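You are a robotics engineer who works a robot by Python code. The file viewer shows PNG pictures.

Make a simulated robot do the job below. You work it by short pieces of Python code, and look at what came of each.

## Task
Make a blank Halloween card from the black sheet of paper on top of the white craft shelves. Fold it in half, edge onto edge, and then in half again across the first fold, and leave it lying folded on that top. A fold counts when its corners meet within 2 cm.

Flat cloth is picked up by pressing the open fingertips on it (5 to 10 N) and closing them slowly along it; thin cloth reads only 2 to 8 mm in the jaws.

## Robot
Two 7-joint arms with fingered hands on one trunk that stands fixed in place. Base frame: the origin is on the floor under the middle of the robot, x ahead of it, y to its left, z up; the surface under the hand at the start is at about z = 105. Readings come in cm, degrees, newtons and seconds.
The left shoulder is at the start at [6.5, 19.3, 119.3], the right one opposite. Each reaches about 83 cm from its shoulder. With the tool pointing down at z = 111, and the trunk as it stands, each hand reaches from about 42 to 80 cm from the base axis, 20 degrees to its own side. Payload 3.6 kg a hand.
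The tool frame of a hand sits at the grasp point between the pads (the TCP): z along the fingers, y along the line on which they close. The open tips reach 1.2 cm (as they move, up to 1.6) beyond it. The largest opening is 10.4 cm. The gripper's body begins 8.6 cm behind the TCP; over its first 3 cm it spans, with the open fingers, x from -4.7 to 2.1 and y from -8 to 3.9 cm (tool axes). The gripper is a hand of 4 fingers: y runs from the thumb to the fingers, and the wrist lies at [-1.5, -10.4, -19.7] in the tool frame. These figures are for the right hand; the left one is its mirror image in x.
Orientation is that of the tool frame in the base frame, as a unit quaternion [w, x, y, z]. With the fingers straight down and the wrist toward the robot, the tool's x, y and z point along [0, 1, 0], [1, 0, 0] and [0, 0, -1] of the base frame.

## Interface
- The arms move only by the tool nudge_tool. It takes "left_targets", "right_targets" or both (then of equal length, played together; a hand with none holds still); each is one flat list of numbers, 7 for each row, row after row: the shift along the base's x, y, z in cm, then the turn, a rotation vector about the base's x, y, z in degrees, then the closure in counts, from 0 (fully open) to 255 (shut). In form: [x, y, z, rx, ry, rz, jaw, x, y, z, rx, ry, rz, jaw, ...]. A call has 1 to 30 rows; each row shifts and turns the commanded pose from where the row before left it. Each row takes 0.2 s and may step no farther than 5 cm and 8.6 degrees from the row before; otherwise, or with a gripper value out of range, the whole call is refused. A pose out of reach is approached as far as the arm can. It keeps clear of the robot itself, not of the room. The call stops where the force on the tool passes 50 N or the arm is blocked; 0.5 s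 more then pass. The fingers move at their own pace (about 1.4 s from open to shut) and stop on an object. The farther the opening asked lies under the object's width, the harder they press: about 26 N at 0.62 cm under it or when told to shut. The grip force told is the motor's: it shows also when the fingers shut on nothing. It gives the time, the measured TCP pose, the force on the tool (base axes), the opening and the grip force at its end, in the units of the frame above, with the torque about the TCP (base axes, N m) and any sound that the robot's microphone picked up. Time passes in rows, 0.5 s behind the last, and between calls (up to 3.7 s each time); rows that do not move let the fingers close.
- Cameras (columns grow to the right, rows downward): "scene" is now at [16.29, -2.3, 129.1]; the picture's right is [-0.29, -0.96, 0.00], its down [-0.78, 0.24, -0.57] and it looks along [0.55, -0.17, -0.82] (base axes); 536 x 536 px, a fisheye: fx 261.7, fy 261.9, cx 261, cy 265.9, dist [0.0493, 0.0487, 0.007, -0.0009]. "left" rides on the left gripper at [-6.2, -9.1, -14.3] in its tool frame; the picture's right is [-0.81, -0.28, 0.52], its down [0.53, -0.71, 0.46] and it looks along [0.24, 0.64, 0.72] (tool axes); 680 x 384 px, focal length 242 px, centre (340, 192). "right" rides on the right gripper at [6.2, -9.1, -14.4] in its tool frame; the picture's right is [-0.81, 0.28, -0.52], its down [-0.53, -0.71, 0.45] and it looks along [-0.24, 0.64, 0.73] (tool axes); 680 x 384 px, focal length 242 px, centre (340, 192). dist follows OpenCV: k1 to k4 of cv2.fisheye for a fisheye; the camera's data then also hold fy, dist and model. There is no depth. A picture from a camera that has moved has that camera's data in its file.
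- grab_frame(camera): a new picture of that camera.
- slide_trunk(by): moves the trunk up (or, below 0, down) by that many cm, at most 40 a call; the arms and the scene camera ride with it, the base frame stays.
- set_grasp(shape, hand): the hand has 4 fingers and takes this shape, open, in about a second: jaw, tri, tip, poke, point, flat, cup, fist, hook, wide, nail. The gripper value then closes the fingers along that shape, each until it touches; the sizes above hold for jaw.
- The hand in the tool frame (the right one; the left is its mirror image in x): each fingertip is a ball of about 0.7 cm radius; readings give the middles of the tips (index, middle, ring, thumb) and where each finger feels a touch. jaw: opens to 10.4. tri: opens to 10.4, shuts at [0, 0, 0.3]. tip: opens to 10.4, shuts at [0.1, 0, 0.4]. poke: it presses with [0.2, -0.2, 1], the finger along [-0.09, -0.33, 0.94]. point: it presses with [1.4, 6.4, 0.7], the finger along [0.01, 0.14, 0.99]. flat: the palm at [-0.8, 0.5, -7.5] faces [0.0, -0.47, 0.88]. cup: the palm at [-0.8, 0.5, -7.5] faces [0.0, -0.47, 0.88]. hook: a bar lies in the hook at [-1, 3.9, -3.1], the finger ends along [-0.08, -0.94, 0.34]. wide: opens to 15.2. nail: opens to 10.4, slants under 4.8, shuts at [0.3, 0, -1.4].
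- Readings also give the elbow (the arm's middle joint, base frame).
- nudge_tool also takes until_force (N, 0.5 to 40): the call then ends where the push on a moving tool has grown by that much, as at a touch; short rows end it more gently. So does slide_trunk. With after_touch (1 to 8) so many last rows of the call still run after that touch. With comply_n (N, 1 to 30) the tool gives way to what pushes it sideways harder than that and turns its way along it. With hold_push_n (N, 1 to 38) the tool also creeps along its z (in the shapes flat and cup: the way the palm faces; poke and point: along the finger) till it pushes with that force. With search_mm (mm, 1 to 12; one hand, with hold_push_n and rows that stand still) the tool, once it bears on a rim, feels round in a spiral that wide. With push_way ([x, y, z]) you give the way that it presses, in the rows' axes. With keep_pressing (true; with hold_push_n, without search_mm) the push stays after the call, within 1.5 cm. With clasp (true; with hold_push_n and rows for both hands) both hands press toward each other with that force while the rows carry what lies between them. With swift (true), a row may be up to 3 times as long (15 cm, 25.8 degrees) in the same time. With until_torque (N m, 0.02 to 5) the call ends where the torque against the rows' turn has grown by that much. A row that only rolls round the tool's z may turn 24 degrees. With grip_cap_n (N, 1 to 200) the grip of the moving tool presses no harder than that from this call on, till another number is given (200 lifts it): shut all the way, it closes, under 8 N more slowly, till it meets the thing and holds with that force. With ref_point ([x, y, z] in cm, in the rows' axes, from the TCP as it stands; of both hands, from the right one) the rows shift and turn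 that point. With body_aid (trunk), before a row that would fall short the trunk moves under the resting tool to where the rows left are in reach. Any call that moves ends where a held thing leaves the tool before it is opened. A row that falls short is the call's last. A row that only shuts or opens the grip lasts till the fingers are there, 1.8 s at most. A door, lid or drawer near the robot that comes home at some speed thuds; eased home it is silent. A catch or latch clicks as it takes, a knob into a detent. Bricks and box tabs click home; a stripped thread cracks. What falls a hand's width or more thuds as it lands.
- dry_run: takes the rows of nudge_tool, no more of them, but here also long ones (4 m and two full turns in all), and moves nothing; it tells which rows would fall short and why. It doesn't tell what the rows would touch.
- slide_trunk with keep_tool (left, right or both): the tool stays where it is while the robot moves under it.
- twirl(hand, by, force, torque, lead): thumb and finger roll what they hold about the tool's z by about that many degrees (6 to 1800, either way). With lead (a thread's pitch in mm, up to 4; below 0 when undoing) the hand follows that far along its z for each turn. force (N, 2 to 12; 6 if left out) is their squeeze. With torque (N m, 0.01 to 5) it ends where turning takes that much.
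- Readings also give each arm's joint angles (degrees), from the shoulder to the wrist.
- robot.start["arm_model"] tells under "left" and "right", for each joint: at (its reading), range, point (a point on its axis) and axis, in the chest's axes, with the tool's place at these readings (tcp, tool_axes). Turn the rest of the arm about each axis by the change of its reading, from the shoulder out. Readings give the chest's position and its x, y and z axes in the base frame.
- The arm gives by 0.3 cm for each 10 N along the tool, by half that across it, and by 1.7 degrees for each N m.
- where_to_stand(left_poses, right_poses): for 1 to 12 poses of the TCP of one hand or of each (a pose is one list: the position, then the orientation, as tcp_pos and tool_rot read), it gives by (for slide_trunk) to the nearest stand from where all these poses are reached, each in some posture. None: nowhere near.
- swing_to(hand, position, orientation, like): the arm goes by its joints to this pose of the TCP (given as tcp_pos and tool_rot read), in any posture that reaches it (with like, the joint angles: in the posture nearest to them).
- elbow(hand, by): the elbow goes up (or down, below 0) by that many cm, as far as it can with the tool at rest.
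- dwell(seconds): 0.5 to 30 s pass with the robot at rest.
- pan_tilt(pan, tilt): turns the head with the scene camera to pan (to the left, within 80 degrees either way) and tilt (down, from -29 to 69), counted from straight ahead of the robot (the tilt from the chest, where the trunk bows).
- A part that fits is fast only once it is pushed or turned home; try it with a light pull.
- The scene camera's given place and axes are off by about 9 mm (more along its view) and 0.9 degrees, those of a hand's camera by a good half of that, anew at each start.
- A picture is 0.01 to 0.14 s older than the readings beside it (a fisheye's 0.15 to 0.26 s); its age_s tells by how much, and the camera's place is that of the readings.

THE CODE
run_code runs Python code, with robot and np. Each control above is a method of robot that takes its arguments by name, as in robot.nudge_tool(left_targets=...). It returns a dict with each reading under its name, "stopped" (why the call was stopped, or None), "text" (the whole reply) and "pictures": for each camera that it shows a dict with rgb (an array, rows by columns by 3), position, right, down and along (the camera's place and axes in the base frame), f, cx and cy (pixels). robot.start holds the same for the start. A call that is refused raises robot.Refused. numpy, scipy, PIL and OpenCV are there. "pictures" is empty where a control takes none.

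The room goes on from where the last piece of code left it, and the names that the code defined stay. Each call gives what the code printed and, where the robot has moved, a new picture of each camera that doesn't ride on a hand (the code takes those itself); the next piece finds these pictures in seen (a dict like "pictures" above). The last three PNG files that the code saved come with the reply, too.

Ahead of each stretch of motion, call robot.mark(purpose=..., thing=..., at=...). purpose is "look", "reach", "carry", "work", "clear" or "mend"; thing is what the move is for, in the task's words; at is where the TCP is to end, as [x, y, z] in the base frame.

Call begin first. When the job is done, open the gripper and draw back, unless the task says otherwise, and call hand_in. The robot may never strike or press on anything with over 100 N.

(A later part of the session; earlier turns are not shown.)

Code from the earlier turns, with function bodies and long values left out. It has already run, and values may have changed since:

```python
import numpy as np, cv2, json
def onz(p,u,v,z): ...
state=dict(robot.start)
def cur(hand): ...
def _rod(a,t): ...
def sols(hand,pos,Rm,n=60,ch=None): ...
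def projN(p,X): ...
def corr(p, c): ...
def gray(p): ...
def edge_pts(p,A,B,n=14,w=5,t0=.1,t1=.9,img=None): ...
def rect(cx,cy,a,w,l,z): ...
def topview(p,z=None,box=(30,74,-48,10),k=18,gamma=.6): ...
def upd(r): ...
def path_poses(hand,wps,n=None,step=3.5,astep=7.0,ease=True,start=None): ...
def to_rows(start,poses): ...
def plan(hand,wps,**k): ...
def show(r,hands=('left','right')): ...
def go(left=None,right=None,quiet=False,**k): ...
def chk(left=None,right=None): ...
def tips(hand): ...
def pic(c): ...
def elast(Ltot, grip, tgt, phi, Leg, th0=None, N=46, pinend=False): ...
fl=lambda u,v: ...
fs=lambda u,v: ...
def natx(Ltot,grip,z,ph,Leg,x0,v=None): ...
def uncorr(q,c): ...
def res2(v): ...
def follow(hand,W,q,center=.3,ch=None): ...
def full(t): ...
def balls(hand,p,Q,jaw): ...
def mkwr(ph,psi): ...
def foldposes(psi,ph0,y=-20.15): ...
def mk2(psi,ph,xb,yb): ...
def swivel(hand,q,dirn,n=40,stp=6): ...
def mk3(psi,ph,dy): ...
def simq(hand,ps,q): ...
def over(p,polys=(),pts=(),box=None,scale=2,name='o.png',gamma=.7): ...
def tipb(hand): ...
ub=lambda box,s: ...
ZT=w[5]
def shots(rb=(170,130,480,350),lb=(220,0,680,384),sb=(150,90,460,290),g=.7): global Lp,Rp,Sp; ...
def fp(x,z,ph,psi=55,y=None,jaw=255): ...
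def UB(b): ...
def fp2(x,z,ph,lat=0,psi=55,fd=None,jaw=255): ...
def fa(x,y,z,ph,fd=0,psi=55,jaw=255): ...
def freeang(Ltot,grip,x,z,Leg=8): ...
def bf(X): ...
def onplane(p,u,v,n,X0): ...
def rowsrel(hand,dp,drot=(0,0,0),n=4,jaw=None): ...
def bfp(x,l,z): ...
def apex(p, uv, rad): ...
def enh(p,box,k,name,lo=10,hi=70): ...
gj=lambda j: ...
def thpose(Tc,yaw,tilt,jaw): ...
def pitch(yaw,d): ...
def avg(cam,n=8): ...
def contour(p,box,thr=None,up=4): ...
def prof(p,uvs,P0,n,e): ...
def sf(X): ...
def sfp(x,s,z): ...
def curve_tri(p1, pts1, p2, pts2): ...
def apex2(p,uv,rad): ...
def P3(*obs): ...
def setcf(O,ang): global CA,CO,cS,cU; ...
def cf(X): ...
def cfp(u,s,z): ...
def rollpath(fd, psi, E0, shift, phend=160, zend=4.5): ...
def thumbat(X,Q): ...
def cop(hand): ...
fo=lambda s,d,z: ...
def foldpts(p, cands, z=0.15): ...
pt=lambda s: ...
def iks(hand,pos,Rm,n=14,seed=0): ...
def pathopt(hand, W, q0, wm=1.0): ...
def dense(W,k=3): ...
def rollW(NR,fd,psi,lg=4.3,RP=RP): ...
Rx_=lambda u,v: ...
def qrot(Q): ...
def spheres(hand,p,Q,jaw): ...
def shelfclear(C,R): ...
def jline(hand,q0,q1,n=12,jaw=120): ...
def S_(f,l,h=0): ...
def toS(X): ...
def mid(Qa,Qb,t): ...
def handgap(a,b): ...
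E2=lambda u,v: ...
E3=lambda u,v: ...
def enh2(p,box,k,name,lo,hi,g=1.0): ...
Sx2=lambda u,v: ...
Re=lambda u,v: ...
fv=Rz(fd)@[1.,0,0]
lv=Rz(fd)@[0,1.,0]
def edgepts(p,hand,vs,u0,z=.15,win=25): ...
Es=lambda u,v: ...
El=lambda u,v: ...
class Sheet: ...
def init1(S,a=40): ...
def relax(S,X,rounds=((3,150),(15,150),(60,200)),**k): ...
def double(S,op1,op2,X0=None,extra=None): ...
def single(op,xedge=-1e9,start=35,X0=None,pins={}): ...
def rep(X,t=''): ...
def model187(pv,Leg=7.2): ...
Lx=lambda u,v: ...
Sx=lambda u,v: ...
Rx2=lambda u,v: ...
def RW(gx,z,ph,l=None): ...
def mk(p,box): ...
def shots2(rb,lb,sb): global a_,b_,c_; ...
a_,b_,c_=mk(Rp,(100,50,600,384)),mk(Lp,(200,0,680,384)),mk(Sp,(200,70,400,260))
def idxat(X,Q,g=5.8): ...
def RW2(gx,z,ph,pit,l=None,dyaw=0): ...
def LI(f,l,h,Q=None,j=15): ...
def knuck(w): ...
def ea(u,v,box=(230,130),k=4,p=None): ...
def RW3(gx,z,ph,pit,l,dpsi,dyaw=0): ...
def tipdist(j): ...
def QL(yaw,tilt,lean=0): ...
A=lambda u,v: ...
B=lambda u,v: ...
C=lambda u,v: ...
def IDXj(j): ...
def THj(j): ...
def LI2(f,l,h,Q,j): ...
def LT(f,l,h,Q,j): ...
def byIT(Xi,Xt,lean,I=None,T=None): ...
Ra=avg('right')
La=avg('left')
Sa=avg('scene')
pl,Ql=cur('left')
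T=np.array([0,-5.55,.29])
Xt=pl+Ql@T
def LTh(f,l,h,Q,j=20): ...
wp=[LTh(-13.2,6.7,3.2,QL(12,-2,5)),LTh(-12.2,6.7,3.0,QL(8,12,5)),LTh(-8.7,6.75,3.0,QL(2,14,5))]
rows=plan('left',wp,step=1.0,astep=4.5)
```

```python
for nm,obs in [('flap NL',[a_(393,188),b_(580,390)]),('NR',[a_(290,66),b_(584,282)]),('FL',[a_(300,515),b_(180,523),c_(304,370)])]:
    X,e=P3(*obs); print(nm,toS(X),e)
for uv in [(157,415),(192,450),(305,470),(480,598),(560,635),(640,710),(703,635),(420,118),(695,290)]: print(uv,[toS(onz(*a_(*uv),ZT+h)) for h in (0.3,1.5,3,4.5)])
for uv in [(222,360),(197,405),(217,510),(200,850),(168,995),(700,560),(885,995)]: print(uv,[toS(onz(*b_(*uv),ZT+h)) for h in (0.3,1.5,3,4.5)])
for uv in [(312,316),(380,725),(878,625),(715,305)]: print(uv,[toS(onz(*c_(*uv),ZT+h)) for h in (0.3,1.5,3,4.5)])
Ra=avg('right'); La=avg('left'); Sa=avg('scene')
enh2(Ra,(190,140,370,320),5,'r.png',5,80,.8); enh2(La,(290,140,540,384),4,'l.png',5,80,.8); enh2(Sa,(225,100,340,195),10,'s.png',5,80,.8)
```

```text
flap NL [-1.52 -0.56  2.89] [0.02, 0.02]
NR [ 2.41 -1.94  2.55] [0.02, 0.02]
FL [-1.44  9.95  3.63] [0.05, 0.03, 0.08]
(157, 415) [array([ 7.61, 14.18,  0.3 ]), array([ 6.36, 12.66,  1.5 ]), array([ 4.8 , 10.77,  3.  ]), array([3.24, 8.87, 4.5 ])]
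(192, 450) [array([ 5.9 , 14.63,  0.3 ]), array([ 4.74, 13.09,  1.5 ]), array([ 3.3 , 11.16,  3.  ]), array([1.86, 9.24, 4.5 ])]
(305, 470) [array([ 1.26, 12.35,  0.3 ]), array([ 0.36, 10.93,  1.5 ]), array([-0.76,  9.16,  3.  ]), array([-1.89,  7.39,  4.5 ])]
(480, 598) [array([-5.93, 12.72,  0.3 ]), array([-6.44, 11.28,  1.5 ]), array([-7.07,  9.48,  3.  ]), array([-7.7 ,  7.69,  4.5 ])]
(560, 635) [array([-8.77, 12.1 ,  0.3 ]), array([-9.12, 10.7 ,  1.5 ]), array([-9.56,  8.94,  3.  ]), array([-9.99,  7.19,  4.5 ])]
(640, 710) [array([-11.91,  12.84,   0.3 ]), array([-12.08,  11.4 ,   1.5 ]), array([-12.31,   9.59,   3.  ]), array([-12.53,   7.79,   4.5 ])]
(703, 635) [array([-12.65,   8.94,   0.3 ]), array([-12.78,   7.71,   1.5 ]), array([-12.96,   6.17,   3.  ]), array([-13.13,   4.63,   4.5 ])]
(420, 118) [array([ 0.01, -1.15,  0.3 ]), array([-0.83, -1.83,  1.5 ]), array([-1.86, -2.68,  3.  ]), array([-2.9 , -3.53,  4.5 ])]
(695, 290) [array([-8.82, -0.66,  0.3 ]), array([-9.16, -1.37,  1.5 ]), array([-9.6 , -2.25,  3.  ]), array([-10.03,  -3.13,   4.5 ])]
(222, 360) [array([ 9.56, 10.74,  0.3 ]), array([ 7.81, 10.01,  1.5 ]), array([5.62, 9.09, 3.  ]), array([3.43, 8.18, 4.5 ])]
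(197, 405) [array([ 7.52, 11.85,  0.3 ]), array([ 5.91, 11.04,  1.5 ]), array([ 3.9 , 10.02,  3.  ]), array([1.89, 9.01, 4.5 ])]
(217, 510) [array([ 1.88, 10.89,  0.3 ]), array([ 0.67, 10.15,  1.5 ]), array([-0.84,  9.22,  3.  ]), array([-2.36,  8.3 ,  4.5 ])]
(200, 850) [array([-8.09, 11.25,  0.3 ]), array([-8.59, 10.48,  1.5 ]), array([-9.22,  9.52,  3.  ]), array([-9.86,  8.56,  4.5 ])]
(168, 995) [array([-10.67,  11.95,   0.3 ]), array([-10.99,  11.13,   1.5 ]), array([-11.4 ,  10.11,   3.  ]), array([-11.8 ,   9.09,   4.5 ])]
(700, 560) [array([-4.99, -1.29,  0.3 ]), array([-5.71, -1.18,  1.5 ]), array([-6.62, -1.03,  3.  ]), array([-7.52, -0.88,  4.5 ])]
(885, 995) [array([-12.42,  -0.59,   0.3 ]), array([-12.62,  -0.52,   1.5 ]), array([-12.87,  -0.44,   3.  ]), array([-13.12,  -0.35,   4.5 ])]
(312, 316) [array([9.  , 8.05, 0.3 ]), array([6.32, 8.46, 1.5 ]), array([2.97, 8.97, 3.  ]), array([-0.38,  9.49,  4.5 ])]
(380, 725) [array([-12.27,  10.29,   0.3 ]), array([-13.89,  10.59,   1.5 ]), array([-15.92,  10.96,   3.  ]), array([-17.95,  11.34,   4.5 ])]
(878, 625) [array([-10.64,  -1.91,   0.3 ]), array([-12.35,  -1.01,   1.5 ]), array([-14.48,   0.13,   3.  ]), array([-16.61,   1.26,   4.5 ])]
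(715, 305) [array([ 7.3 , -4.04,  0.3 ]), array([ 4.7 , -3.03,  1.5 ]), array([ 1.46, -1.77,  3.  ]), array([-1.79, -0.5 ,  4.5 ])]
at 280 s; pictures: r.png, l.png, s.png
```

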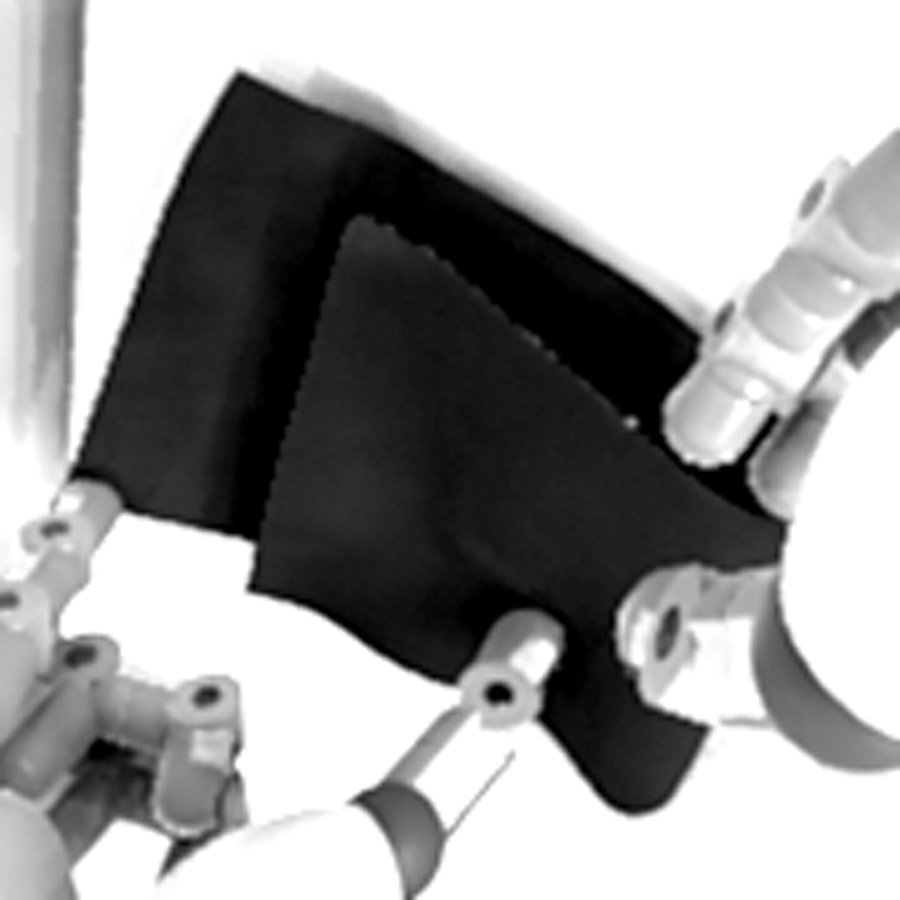

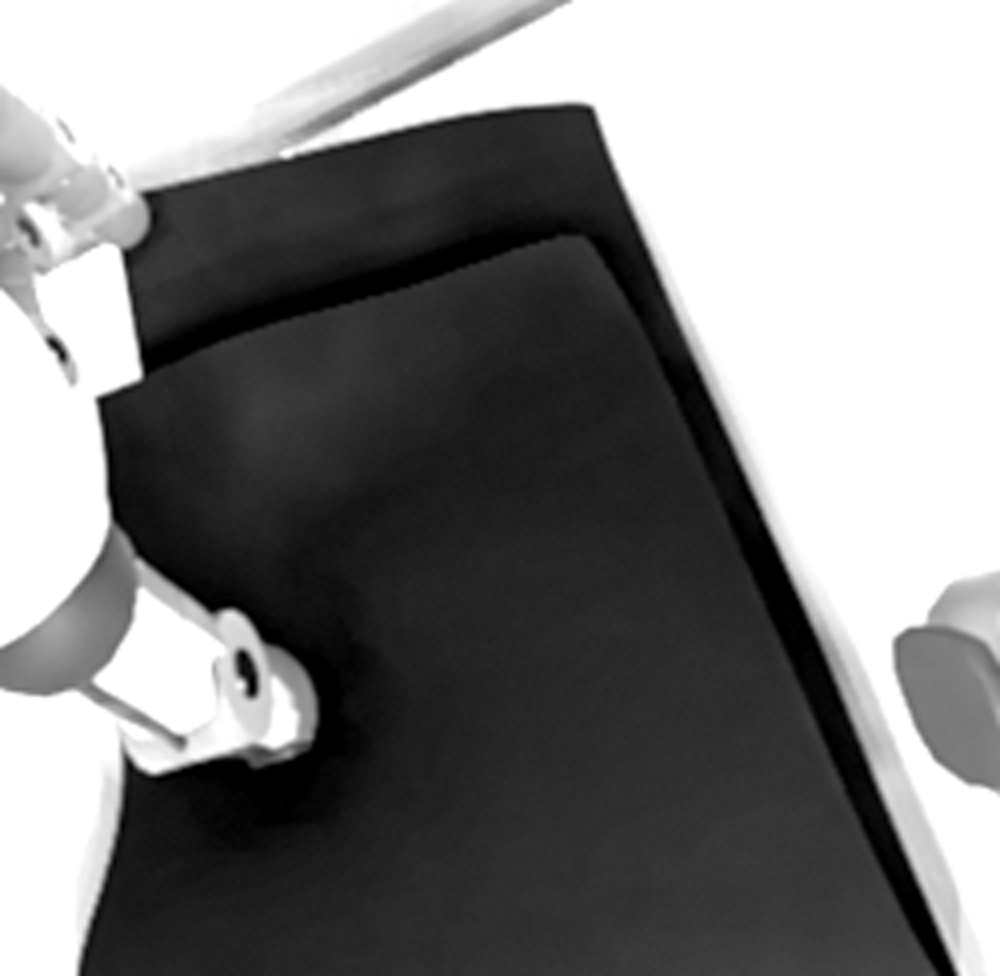

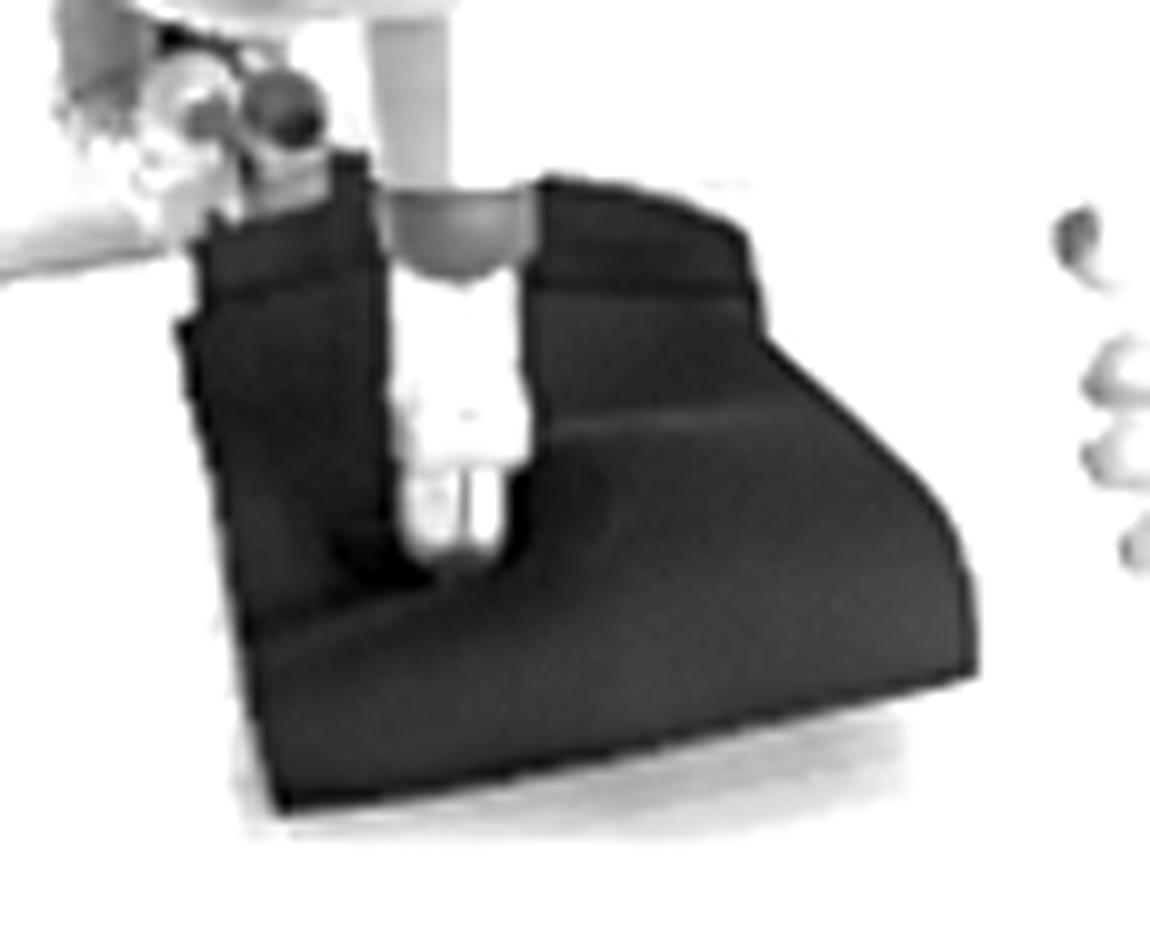

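```python
pl,Ql=cur('left'); ft=np.array(state['left_fingertips'])
def TT(j): return np.array([-.05,-5.25+(j-20)*.0208,.25])
def II(j): return np.array([-.05,5.46-(j-20)*.0208,.31])
def LTh(f,l,h,Q,j): return (S_(f,l,h)-Q@TT(j),Q,j)
wp=[LTh(-8.5,6.75,1.7,QL(0,17,5),6),LTh(-8.55,6.75,1.2,QL(-3.5,10,5),4),LTh(-8.55,6.75,1.15,QL(-4,-1.2,5),4)]
rows=plan('left',wp,step=0.8,astep=4); print(len(rows),full(chk(left=rows)))
for w in wp: print(toS(w[0]+w[1]@II(w[2])),handgap(w,(*cur('right'),212)))
robot.mark(purpose='work',thing='black sheet of paper',at=list(wp[-1][0]))
r=go(left=rows)
print([toS(x) for x in tips('left')],state['left_fingertips'],state['left_ft_torque'])
shots2((170,140,460,370),(260,80,600,384),(200,80,370,220))
```

```text
9 every row is in reach
[2.25 7.97 4.93] (np.float64(2.6), (np.int64(19), np.int64(14)))
[2.65 7.21 3.11] (np.float64(3.1), (np.int64(19), np.int64(13)))
[2.82 6.92 0.85] (np.float64(4.0), (np.int64(19), np.int64(13)))
t 284.4 stopped None
  left [57.31, -15.39, 106.24] [0.022, 0.731, 0.681, -0.041] F [0.1, 0.9, 2.9] gap 9.21 0.1 q [132.1, -2.0, -98.7, 73.0, -105.5, 70.8, -102.3]
   > left joints allow a turn about the tool's z of: [50.0, -40.0]
[array([3.03, 6.89, 0.99]), array([-3.12,  8.13,  6.06]), array([-3.42,  9.8 ,  6.77]), array([-8.3 ,  6.39,  1.46])] [[0.01, 5.84, 0.34], [0.89, -0.4, -4.68], [2.5, -0.69, -5.53], [-0.34, -5.5, 0.17]] [0.0, 0.04, -0.04]
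at 284 s; pictures: scene, r.png, l.png, s.png
```

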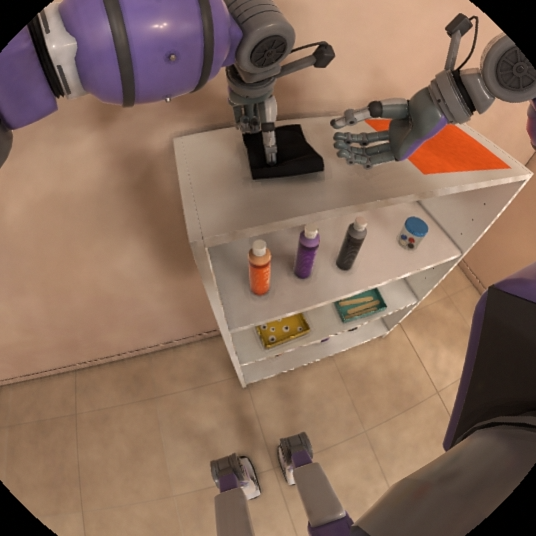

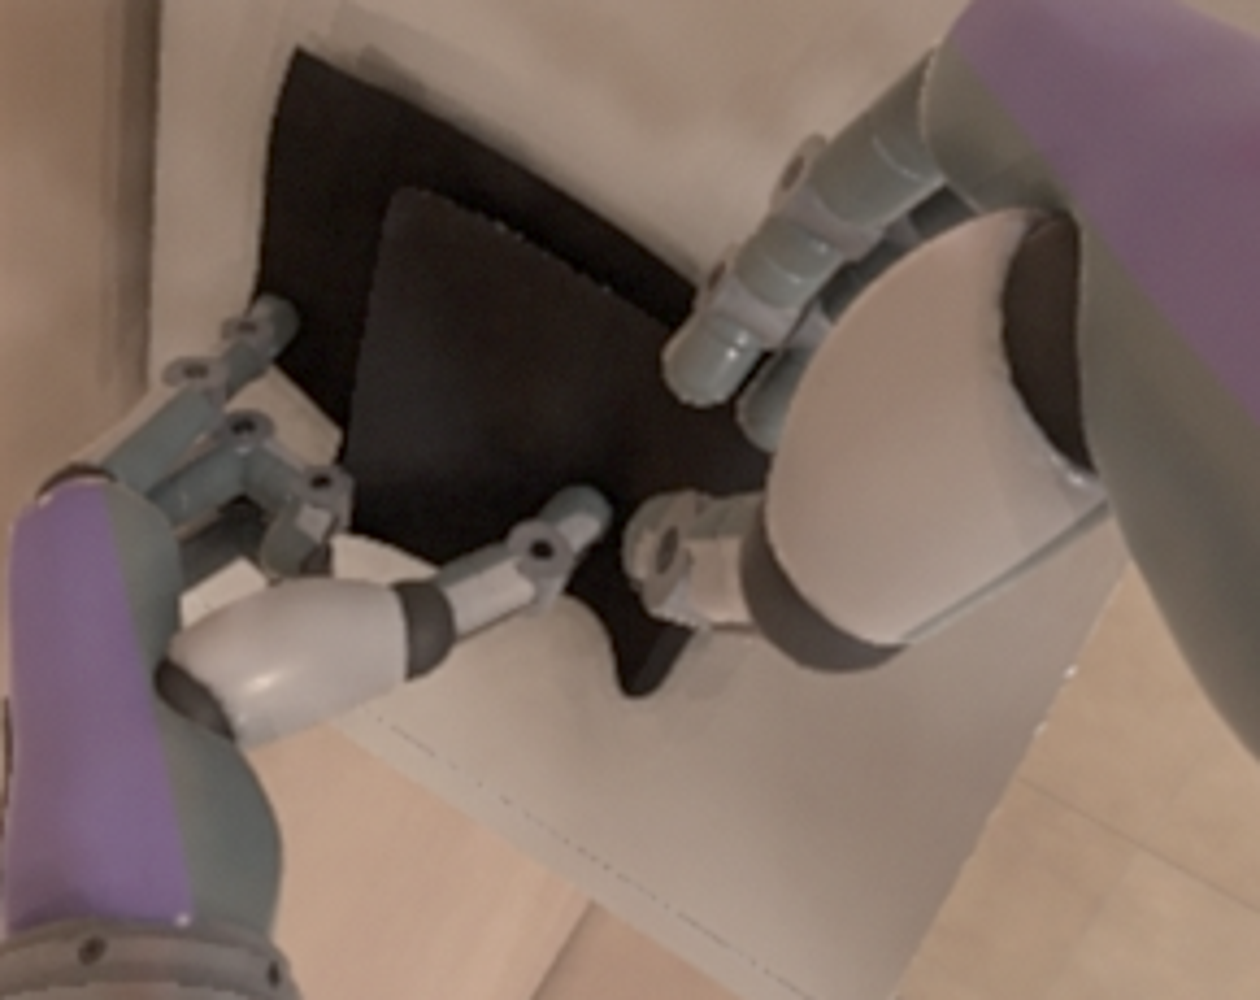

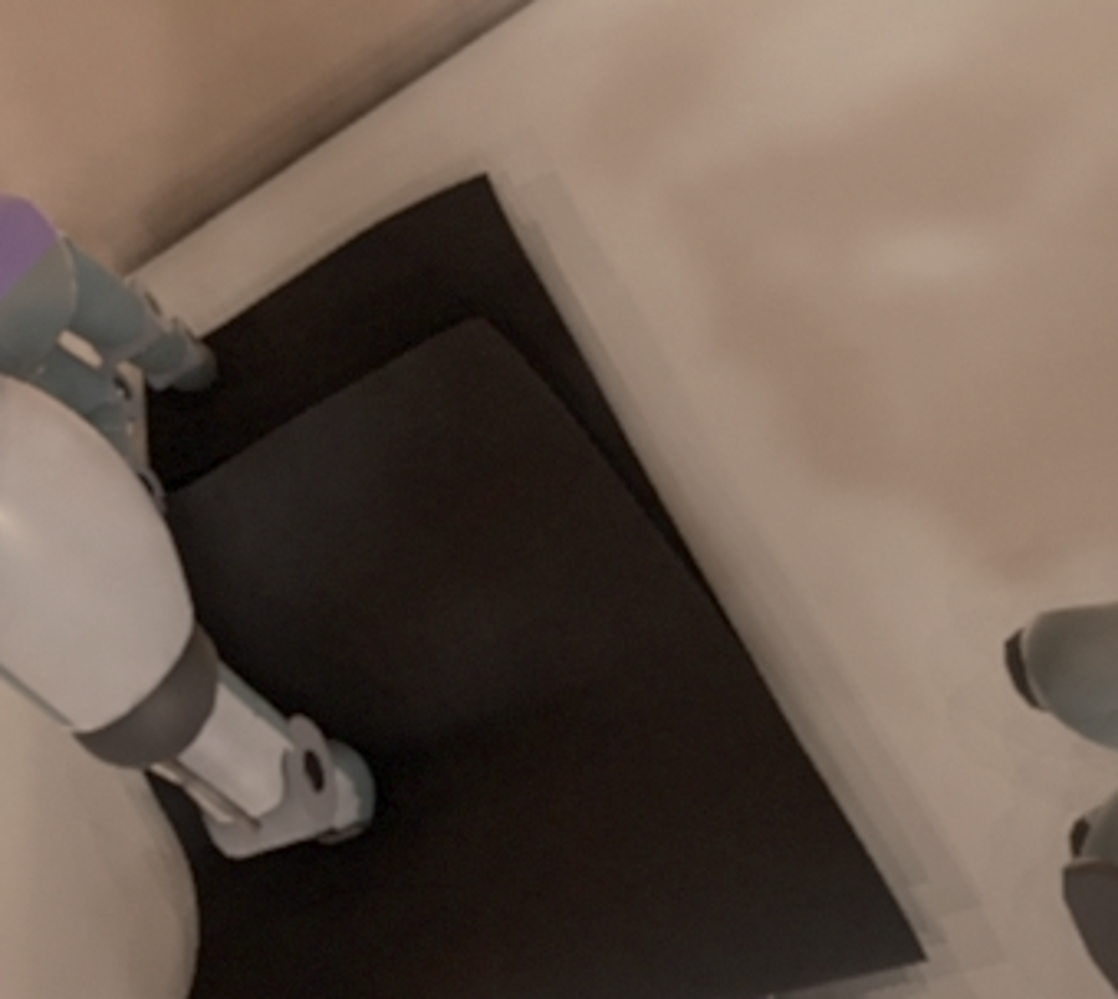

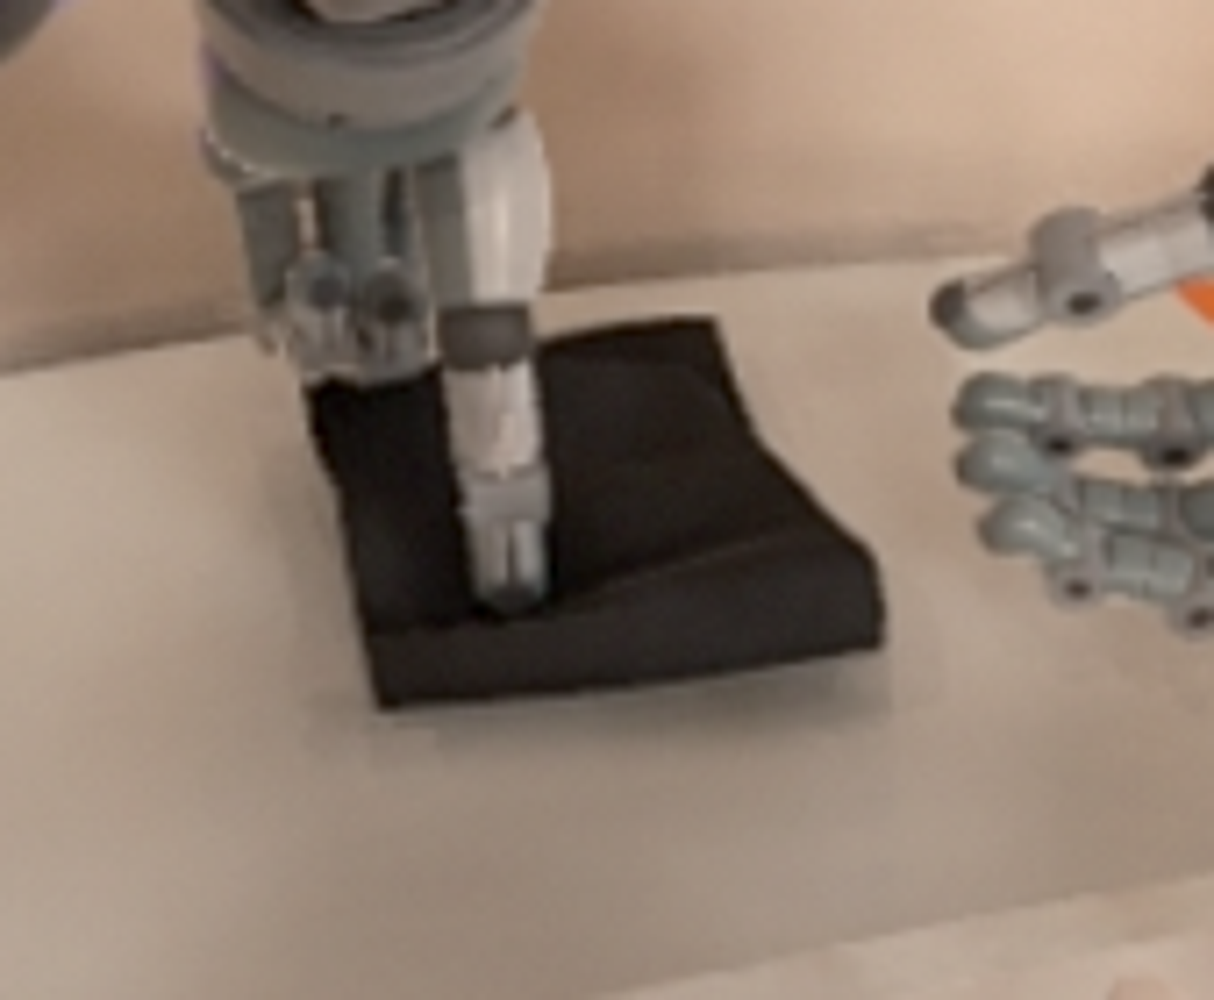

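```python
for nm,obs in [('flap NL',[a_(400,187),b_(478,318)]),('NR',[a_(299,45),b_(486,174),c_(714,318)]),('apexR',[b_(927,960),c_(885,645)]),('apexL',[a_(640,697),c_(382,710)])]:
    X,e=P3(*obs); print(nm,toS(X),e)
for uv in [(252,300),(262,200),(272,366),(340,432),(340,450),(335,535),(440,568),(570,595),(612,640),(640,697),(410,108),(695,290)]: print(uv,[toS(onz(*a_(*uv),ZT+h)) for h in (0.3,1.5,3,4.5)])
for uv in [(205,338),(146,400),(148,460),(165,492),(150,778),(197,900),(195,995),(700,570)]: print(uv,[toS(onz(*b_(*uv),ZT+h)) for h in (0.3,1.5,3,4.5)])
for uv in [(305,388),(340,490),(365,635)]: print(uv,[toS(onz(*c_(*uv),ZT+h)) for h in (0.3,1.5,3,4.5)])
Ra=avg('right'); La=avg('left'); Sa=avg('scene')
enh2(Ra,(190,140,370,320),5,'r.png',5,80,.8); enh2(La,(290,120,560,384),4,'l.png',5,80,.8); enh2(Sa,(225,100,340,195),10,'s.png',5,80,.8)
```

```text
flap NL [-1.23 -0.17  2.15] [0.06, 0.06]
NR [ 2.73 -2.23  1.9 ] [0.1, 0.09, 0.02]
apexR [-13.25  -0.72   1.48] [0.04, 0.04]
apexL [-12.3   10.6    1.22] [0.58, 0.58]
(252, 300) [array([4.45, 7.45, 0.3 ]), array([3.37, 6.31, 1.5 ]), array([2.03, 4.87, 3.  ]), array([0.69, 3.44, 4.5 ])]
(262, 200) [array([4.68, 3.92, 0.3 ]), array([3.59, 2.97, 1.5 ]), array([2.24, 1.77, 3.  ]), array([0.88, 0.58, 4.5 ])]
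(272, 366) [array([3.26, 9.34, 0.3 ]), array([2.25, 8.08, 1.5 ]), array([0.99, 6.52, 3.  ]), array([-0.27,  4.96,  4.5 ])]
(340, 432) [array([ 0.29, 10.11,  0.3 ]), array([-0.56,  8.82,  1.5 ]), array([-1.61,  7.2 ,  3.  ]), array([-2.67,  5.59,  4.5 ])]
(340, 450) [array([ 0.15, 10.77,  0.3 ]), array([-0.69,  9.44,  1.5 ]), array([-1.74,  7.78,  3.  ]), array([-2.79,  6.12,  4.5 ])]
(335, 535) [array([-0.38, 14.12,  0.3 ]), array([-1.19, 12.61,  1.5 ]), array([-2.21, 10.72,  3.  ]), array([-3.22,  8.83,  4.5 ])]
(440, 568) [array([-4.34, 12.65,  0.3 ]), array([-4.94, 11.21,  1.5 ]), array([-5.68,  9.43,  3.  ]), array([-6.42,  7.64,  4.5 ])]
(570, 595) [array([-8.62, 10.52,  0.3 ]), array([-8.98,  9.2 ,  1.5 ]), array([-9.43,  7.56,  3.  ]), array([-9.88,  5.91,  4.5 ])]
(612, 640) [array([-10.32,  11.1 ,   0.3 ]), array([-10.58,   9.76,   1.5 ]), array([-10.92,   8.07,   3.  ]), array([-11.25,   6.39,   4.5 ])]
(640, 697) [array([-11.76,  12.42,   0.3 ]), array([-11.95,  11.01,   1.5 ]), array([-12.19,   9.23,   3.  ]), array([-12.42,   7.46,   4.5 ])]
(410, 108) [array([ 0.37, -1.25,  0.3 ]), array([-0.48, -1.93,  1.5 ]), array([-1.54, -2.77,  3.  ]), array([-2.61, -3.61,  4.5 ])]
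(695, 290) [array([-8.83, -0.64,  0.3 ]), array([-9.18, -1.35,  1.5 ]), array([-9.61, -2.23,  3.  ]), array([-10.05,  -3.11,   4.5 ])]
(205, 338) [array([4.04, 6.55, 0.3 ]), array([2.89, 6.16, 1.5 ]), array([1.46, 5.67, 3.  ]), array([0.02, 5.18, 4.5 ])]
(146, 400) [array([3.05, 8.85, 0.3 ]), array([1.98, 8.29, 1.5 ]), array([0.63, 7.59, 3.  ]), array([-0.71,  6.89,  4.5 ])]
(148, 460) [array([1.07, 9.2 , 0.3 ]), array([0.14, 8.62, 1.5 ]), array([-1.02,  7.89,  3.  ]), array([-2.19,  7.16,  4.5 ])]
(165, 492) [array([-0.15,  8.92,  0.3 ]), array([-0.99,  8.36,  1.5 ]), array([-2.05,  7.65,  3.  ]), array([-3.1 ,  6.94,  4.5 ])]
(150, 778) [array([-6.71, 10.82,  0.3 ]), array([-7.08, 10.12,  1.5 ]), array([-7.54,  9.24,  3.  ]), array([-8.  ,  8.36,  4.5 ])]
(197, 900) [array([-9.22, 10.24,  0.3 ]), array([-9.4 ,  9.58,  1.5 ]), array([-9.64,  8.76,  3.  ]), array([-9.87,  7.93,  4.5 ])]
(195, 995) [array([-10.65,  10.65,   0.3 ]), array([-10.73,   9.96,   1.5 ]), array([-10.83,   9.1 ,   3.  ]), array([-10.93,   8.24,   4.5 ])]
(700, 570) [array([-7.42, -1.29,  0.3 ]), array([-7.74, -1.11,  1.5 ]), array([-8.13, -0.89,  3.  ]), array([-8.53, -0.67,  4.5 ])]
(305, 388) [array([3.95, 9.13, 0.3 ]), array([1.51, 9.49, 1.5 ]), array([-1.55,  9.94,  3.  ]), array([-4.6 , 10.39,  4.5 ])]
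(340, 490) [array([-2.1 ,  9.27,  0.3 ]), array([-4.24,  9.62,  1.5 ]), array([-6.92, 10.06,  3.  ]), array([-9.6, 10.5,  4.5])]
(365, 635) [array([-8.91,  9.96,  0.3 ]), array([-10.71,  10.28,   1.5 ]), array([-12.96,  10.68,   3.  ]), array([-15.21,  11.07,   4.5 ])]
at 287 s; pictures: r.png, l.png, s.png
```

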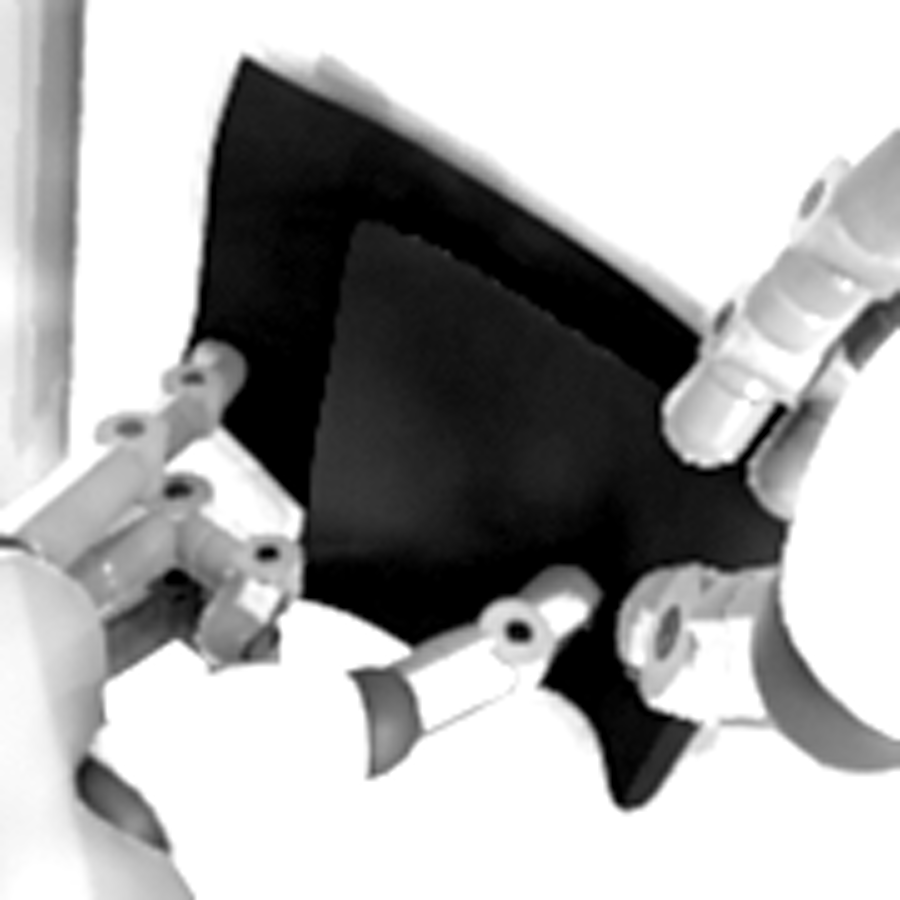

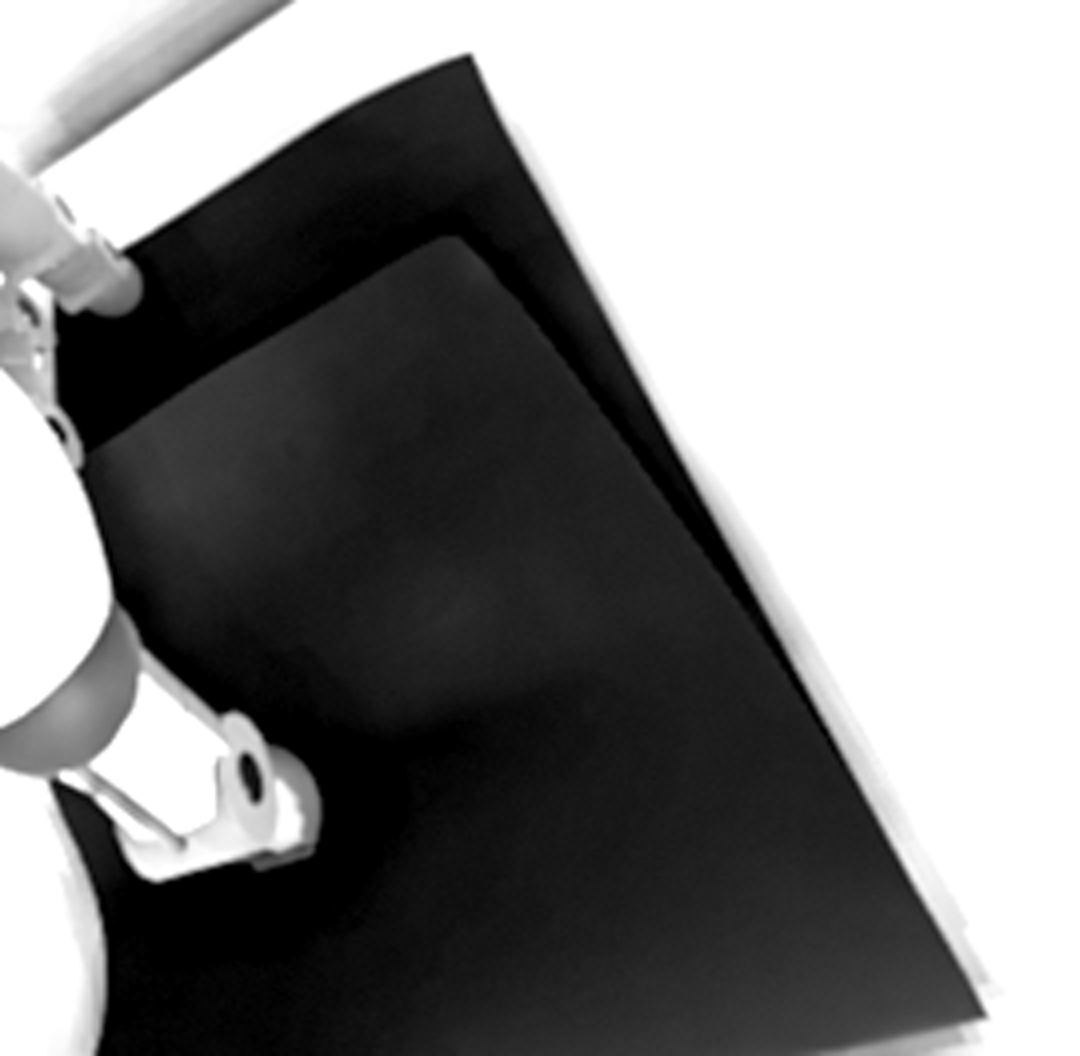

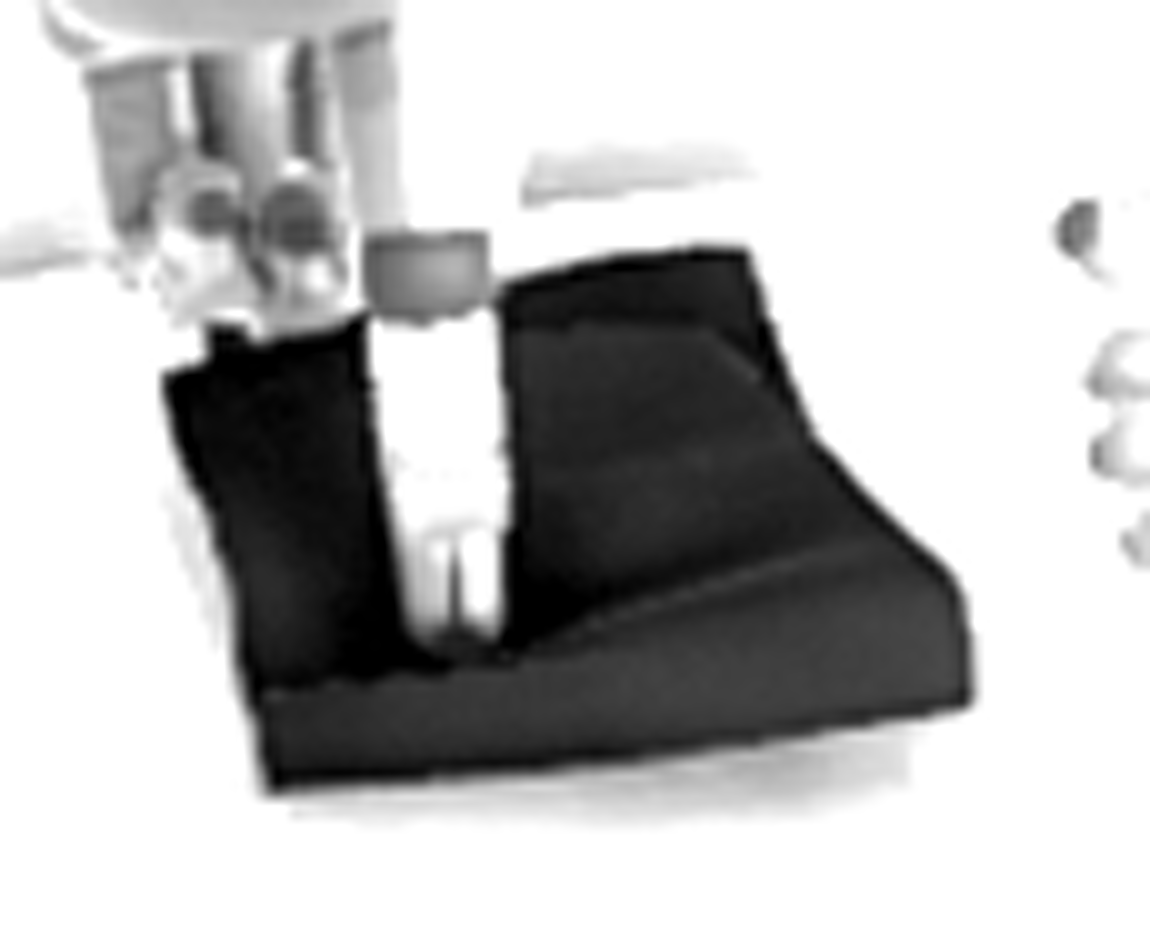

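```python
pl,Ql=cur('left'); ft=np.array(state['left_fingertips']); I0,T0=ft[0].copy(),ft[3].copy(); Xi0=pl+Ql@I0; print(toS(Xi0))
poses=[]; js=[4,4]+list(np.linspace(4,97,9)[1:])
for k,j in enumerate(js):
    d=(j-4)*.0208; I=I0+[0,-d,0]; T=np.array([T0[0]*.5,T0[1]+d,.25]); u=(j-4)/93
    Xi=Xi0-fv*d+lv*0.1*u+[0,0,-.15*min(1,(k+1)/2)]
    sep=np.linalg.norm(I-T); dh=(0.9 if k==0 else 1.4); a=np.radians(2.5+4.5*u)
    Xt=Xi-(fv*np.cos(a)+lv*np.sin(a))*np.sqrt(sep**2-dh**2)+[0,0,dh]
    w,x=byIT(Xi,Xt,5,I,T); poses.append((w[0],w[1],j))
print(x,toS(Xi),toS(Xt))
rows=to_rows((pl,Ql),poses); print(full(chk(left=rows)))
robot.mark(purpose='work',thing='black sheet of paper',at=list(poses[-1][0]))
r=go(left=rows,hold_push_n=3,push_way=[0,0,-1],keep_pressing=True,grip_cap_n=3)
print([toS(x) for x in tips('left')],state['left_fingertips'],state['left_ft_torque'])
shots2((170,140,460,370),(260,80,600,384),(200,80,370,220))
```

```text
[3.03 6.89 0.99]
[  1.55 -10.03] [1.09 6.99 0.84] [-6.2   6.1   2.24]
every row is in reach
t 291.9 stopped None
  left [57.46, -15.65, 106.94] [-0.025, 0.698, 0.71, -0.085] F [0.4, -1.1, 4.2] gap 9.07 2.7 q [131.6, -6.8, -96.1, 60.6, -97.7, 76.6, -108.0]
   > left joints allow a turn about the tool's z of: [50.0, -20.0]
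[array([2.12, 6.88, 0.94]), array([-2.33,  8.01,  7.38]), array([-2.64,  9.59,  8.07]), array([-7.13,  6.13,  2.53])] [[-0.12, 4.89, 0.48], [0.95, -0.38, -5.31], [2.49, -0.64, -6.1], [0.02, -4.52, 0.35]] [-0.03, -0.23, -0.03]
at 292 s; pictures: scene, r.png, l.png, s.png
```

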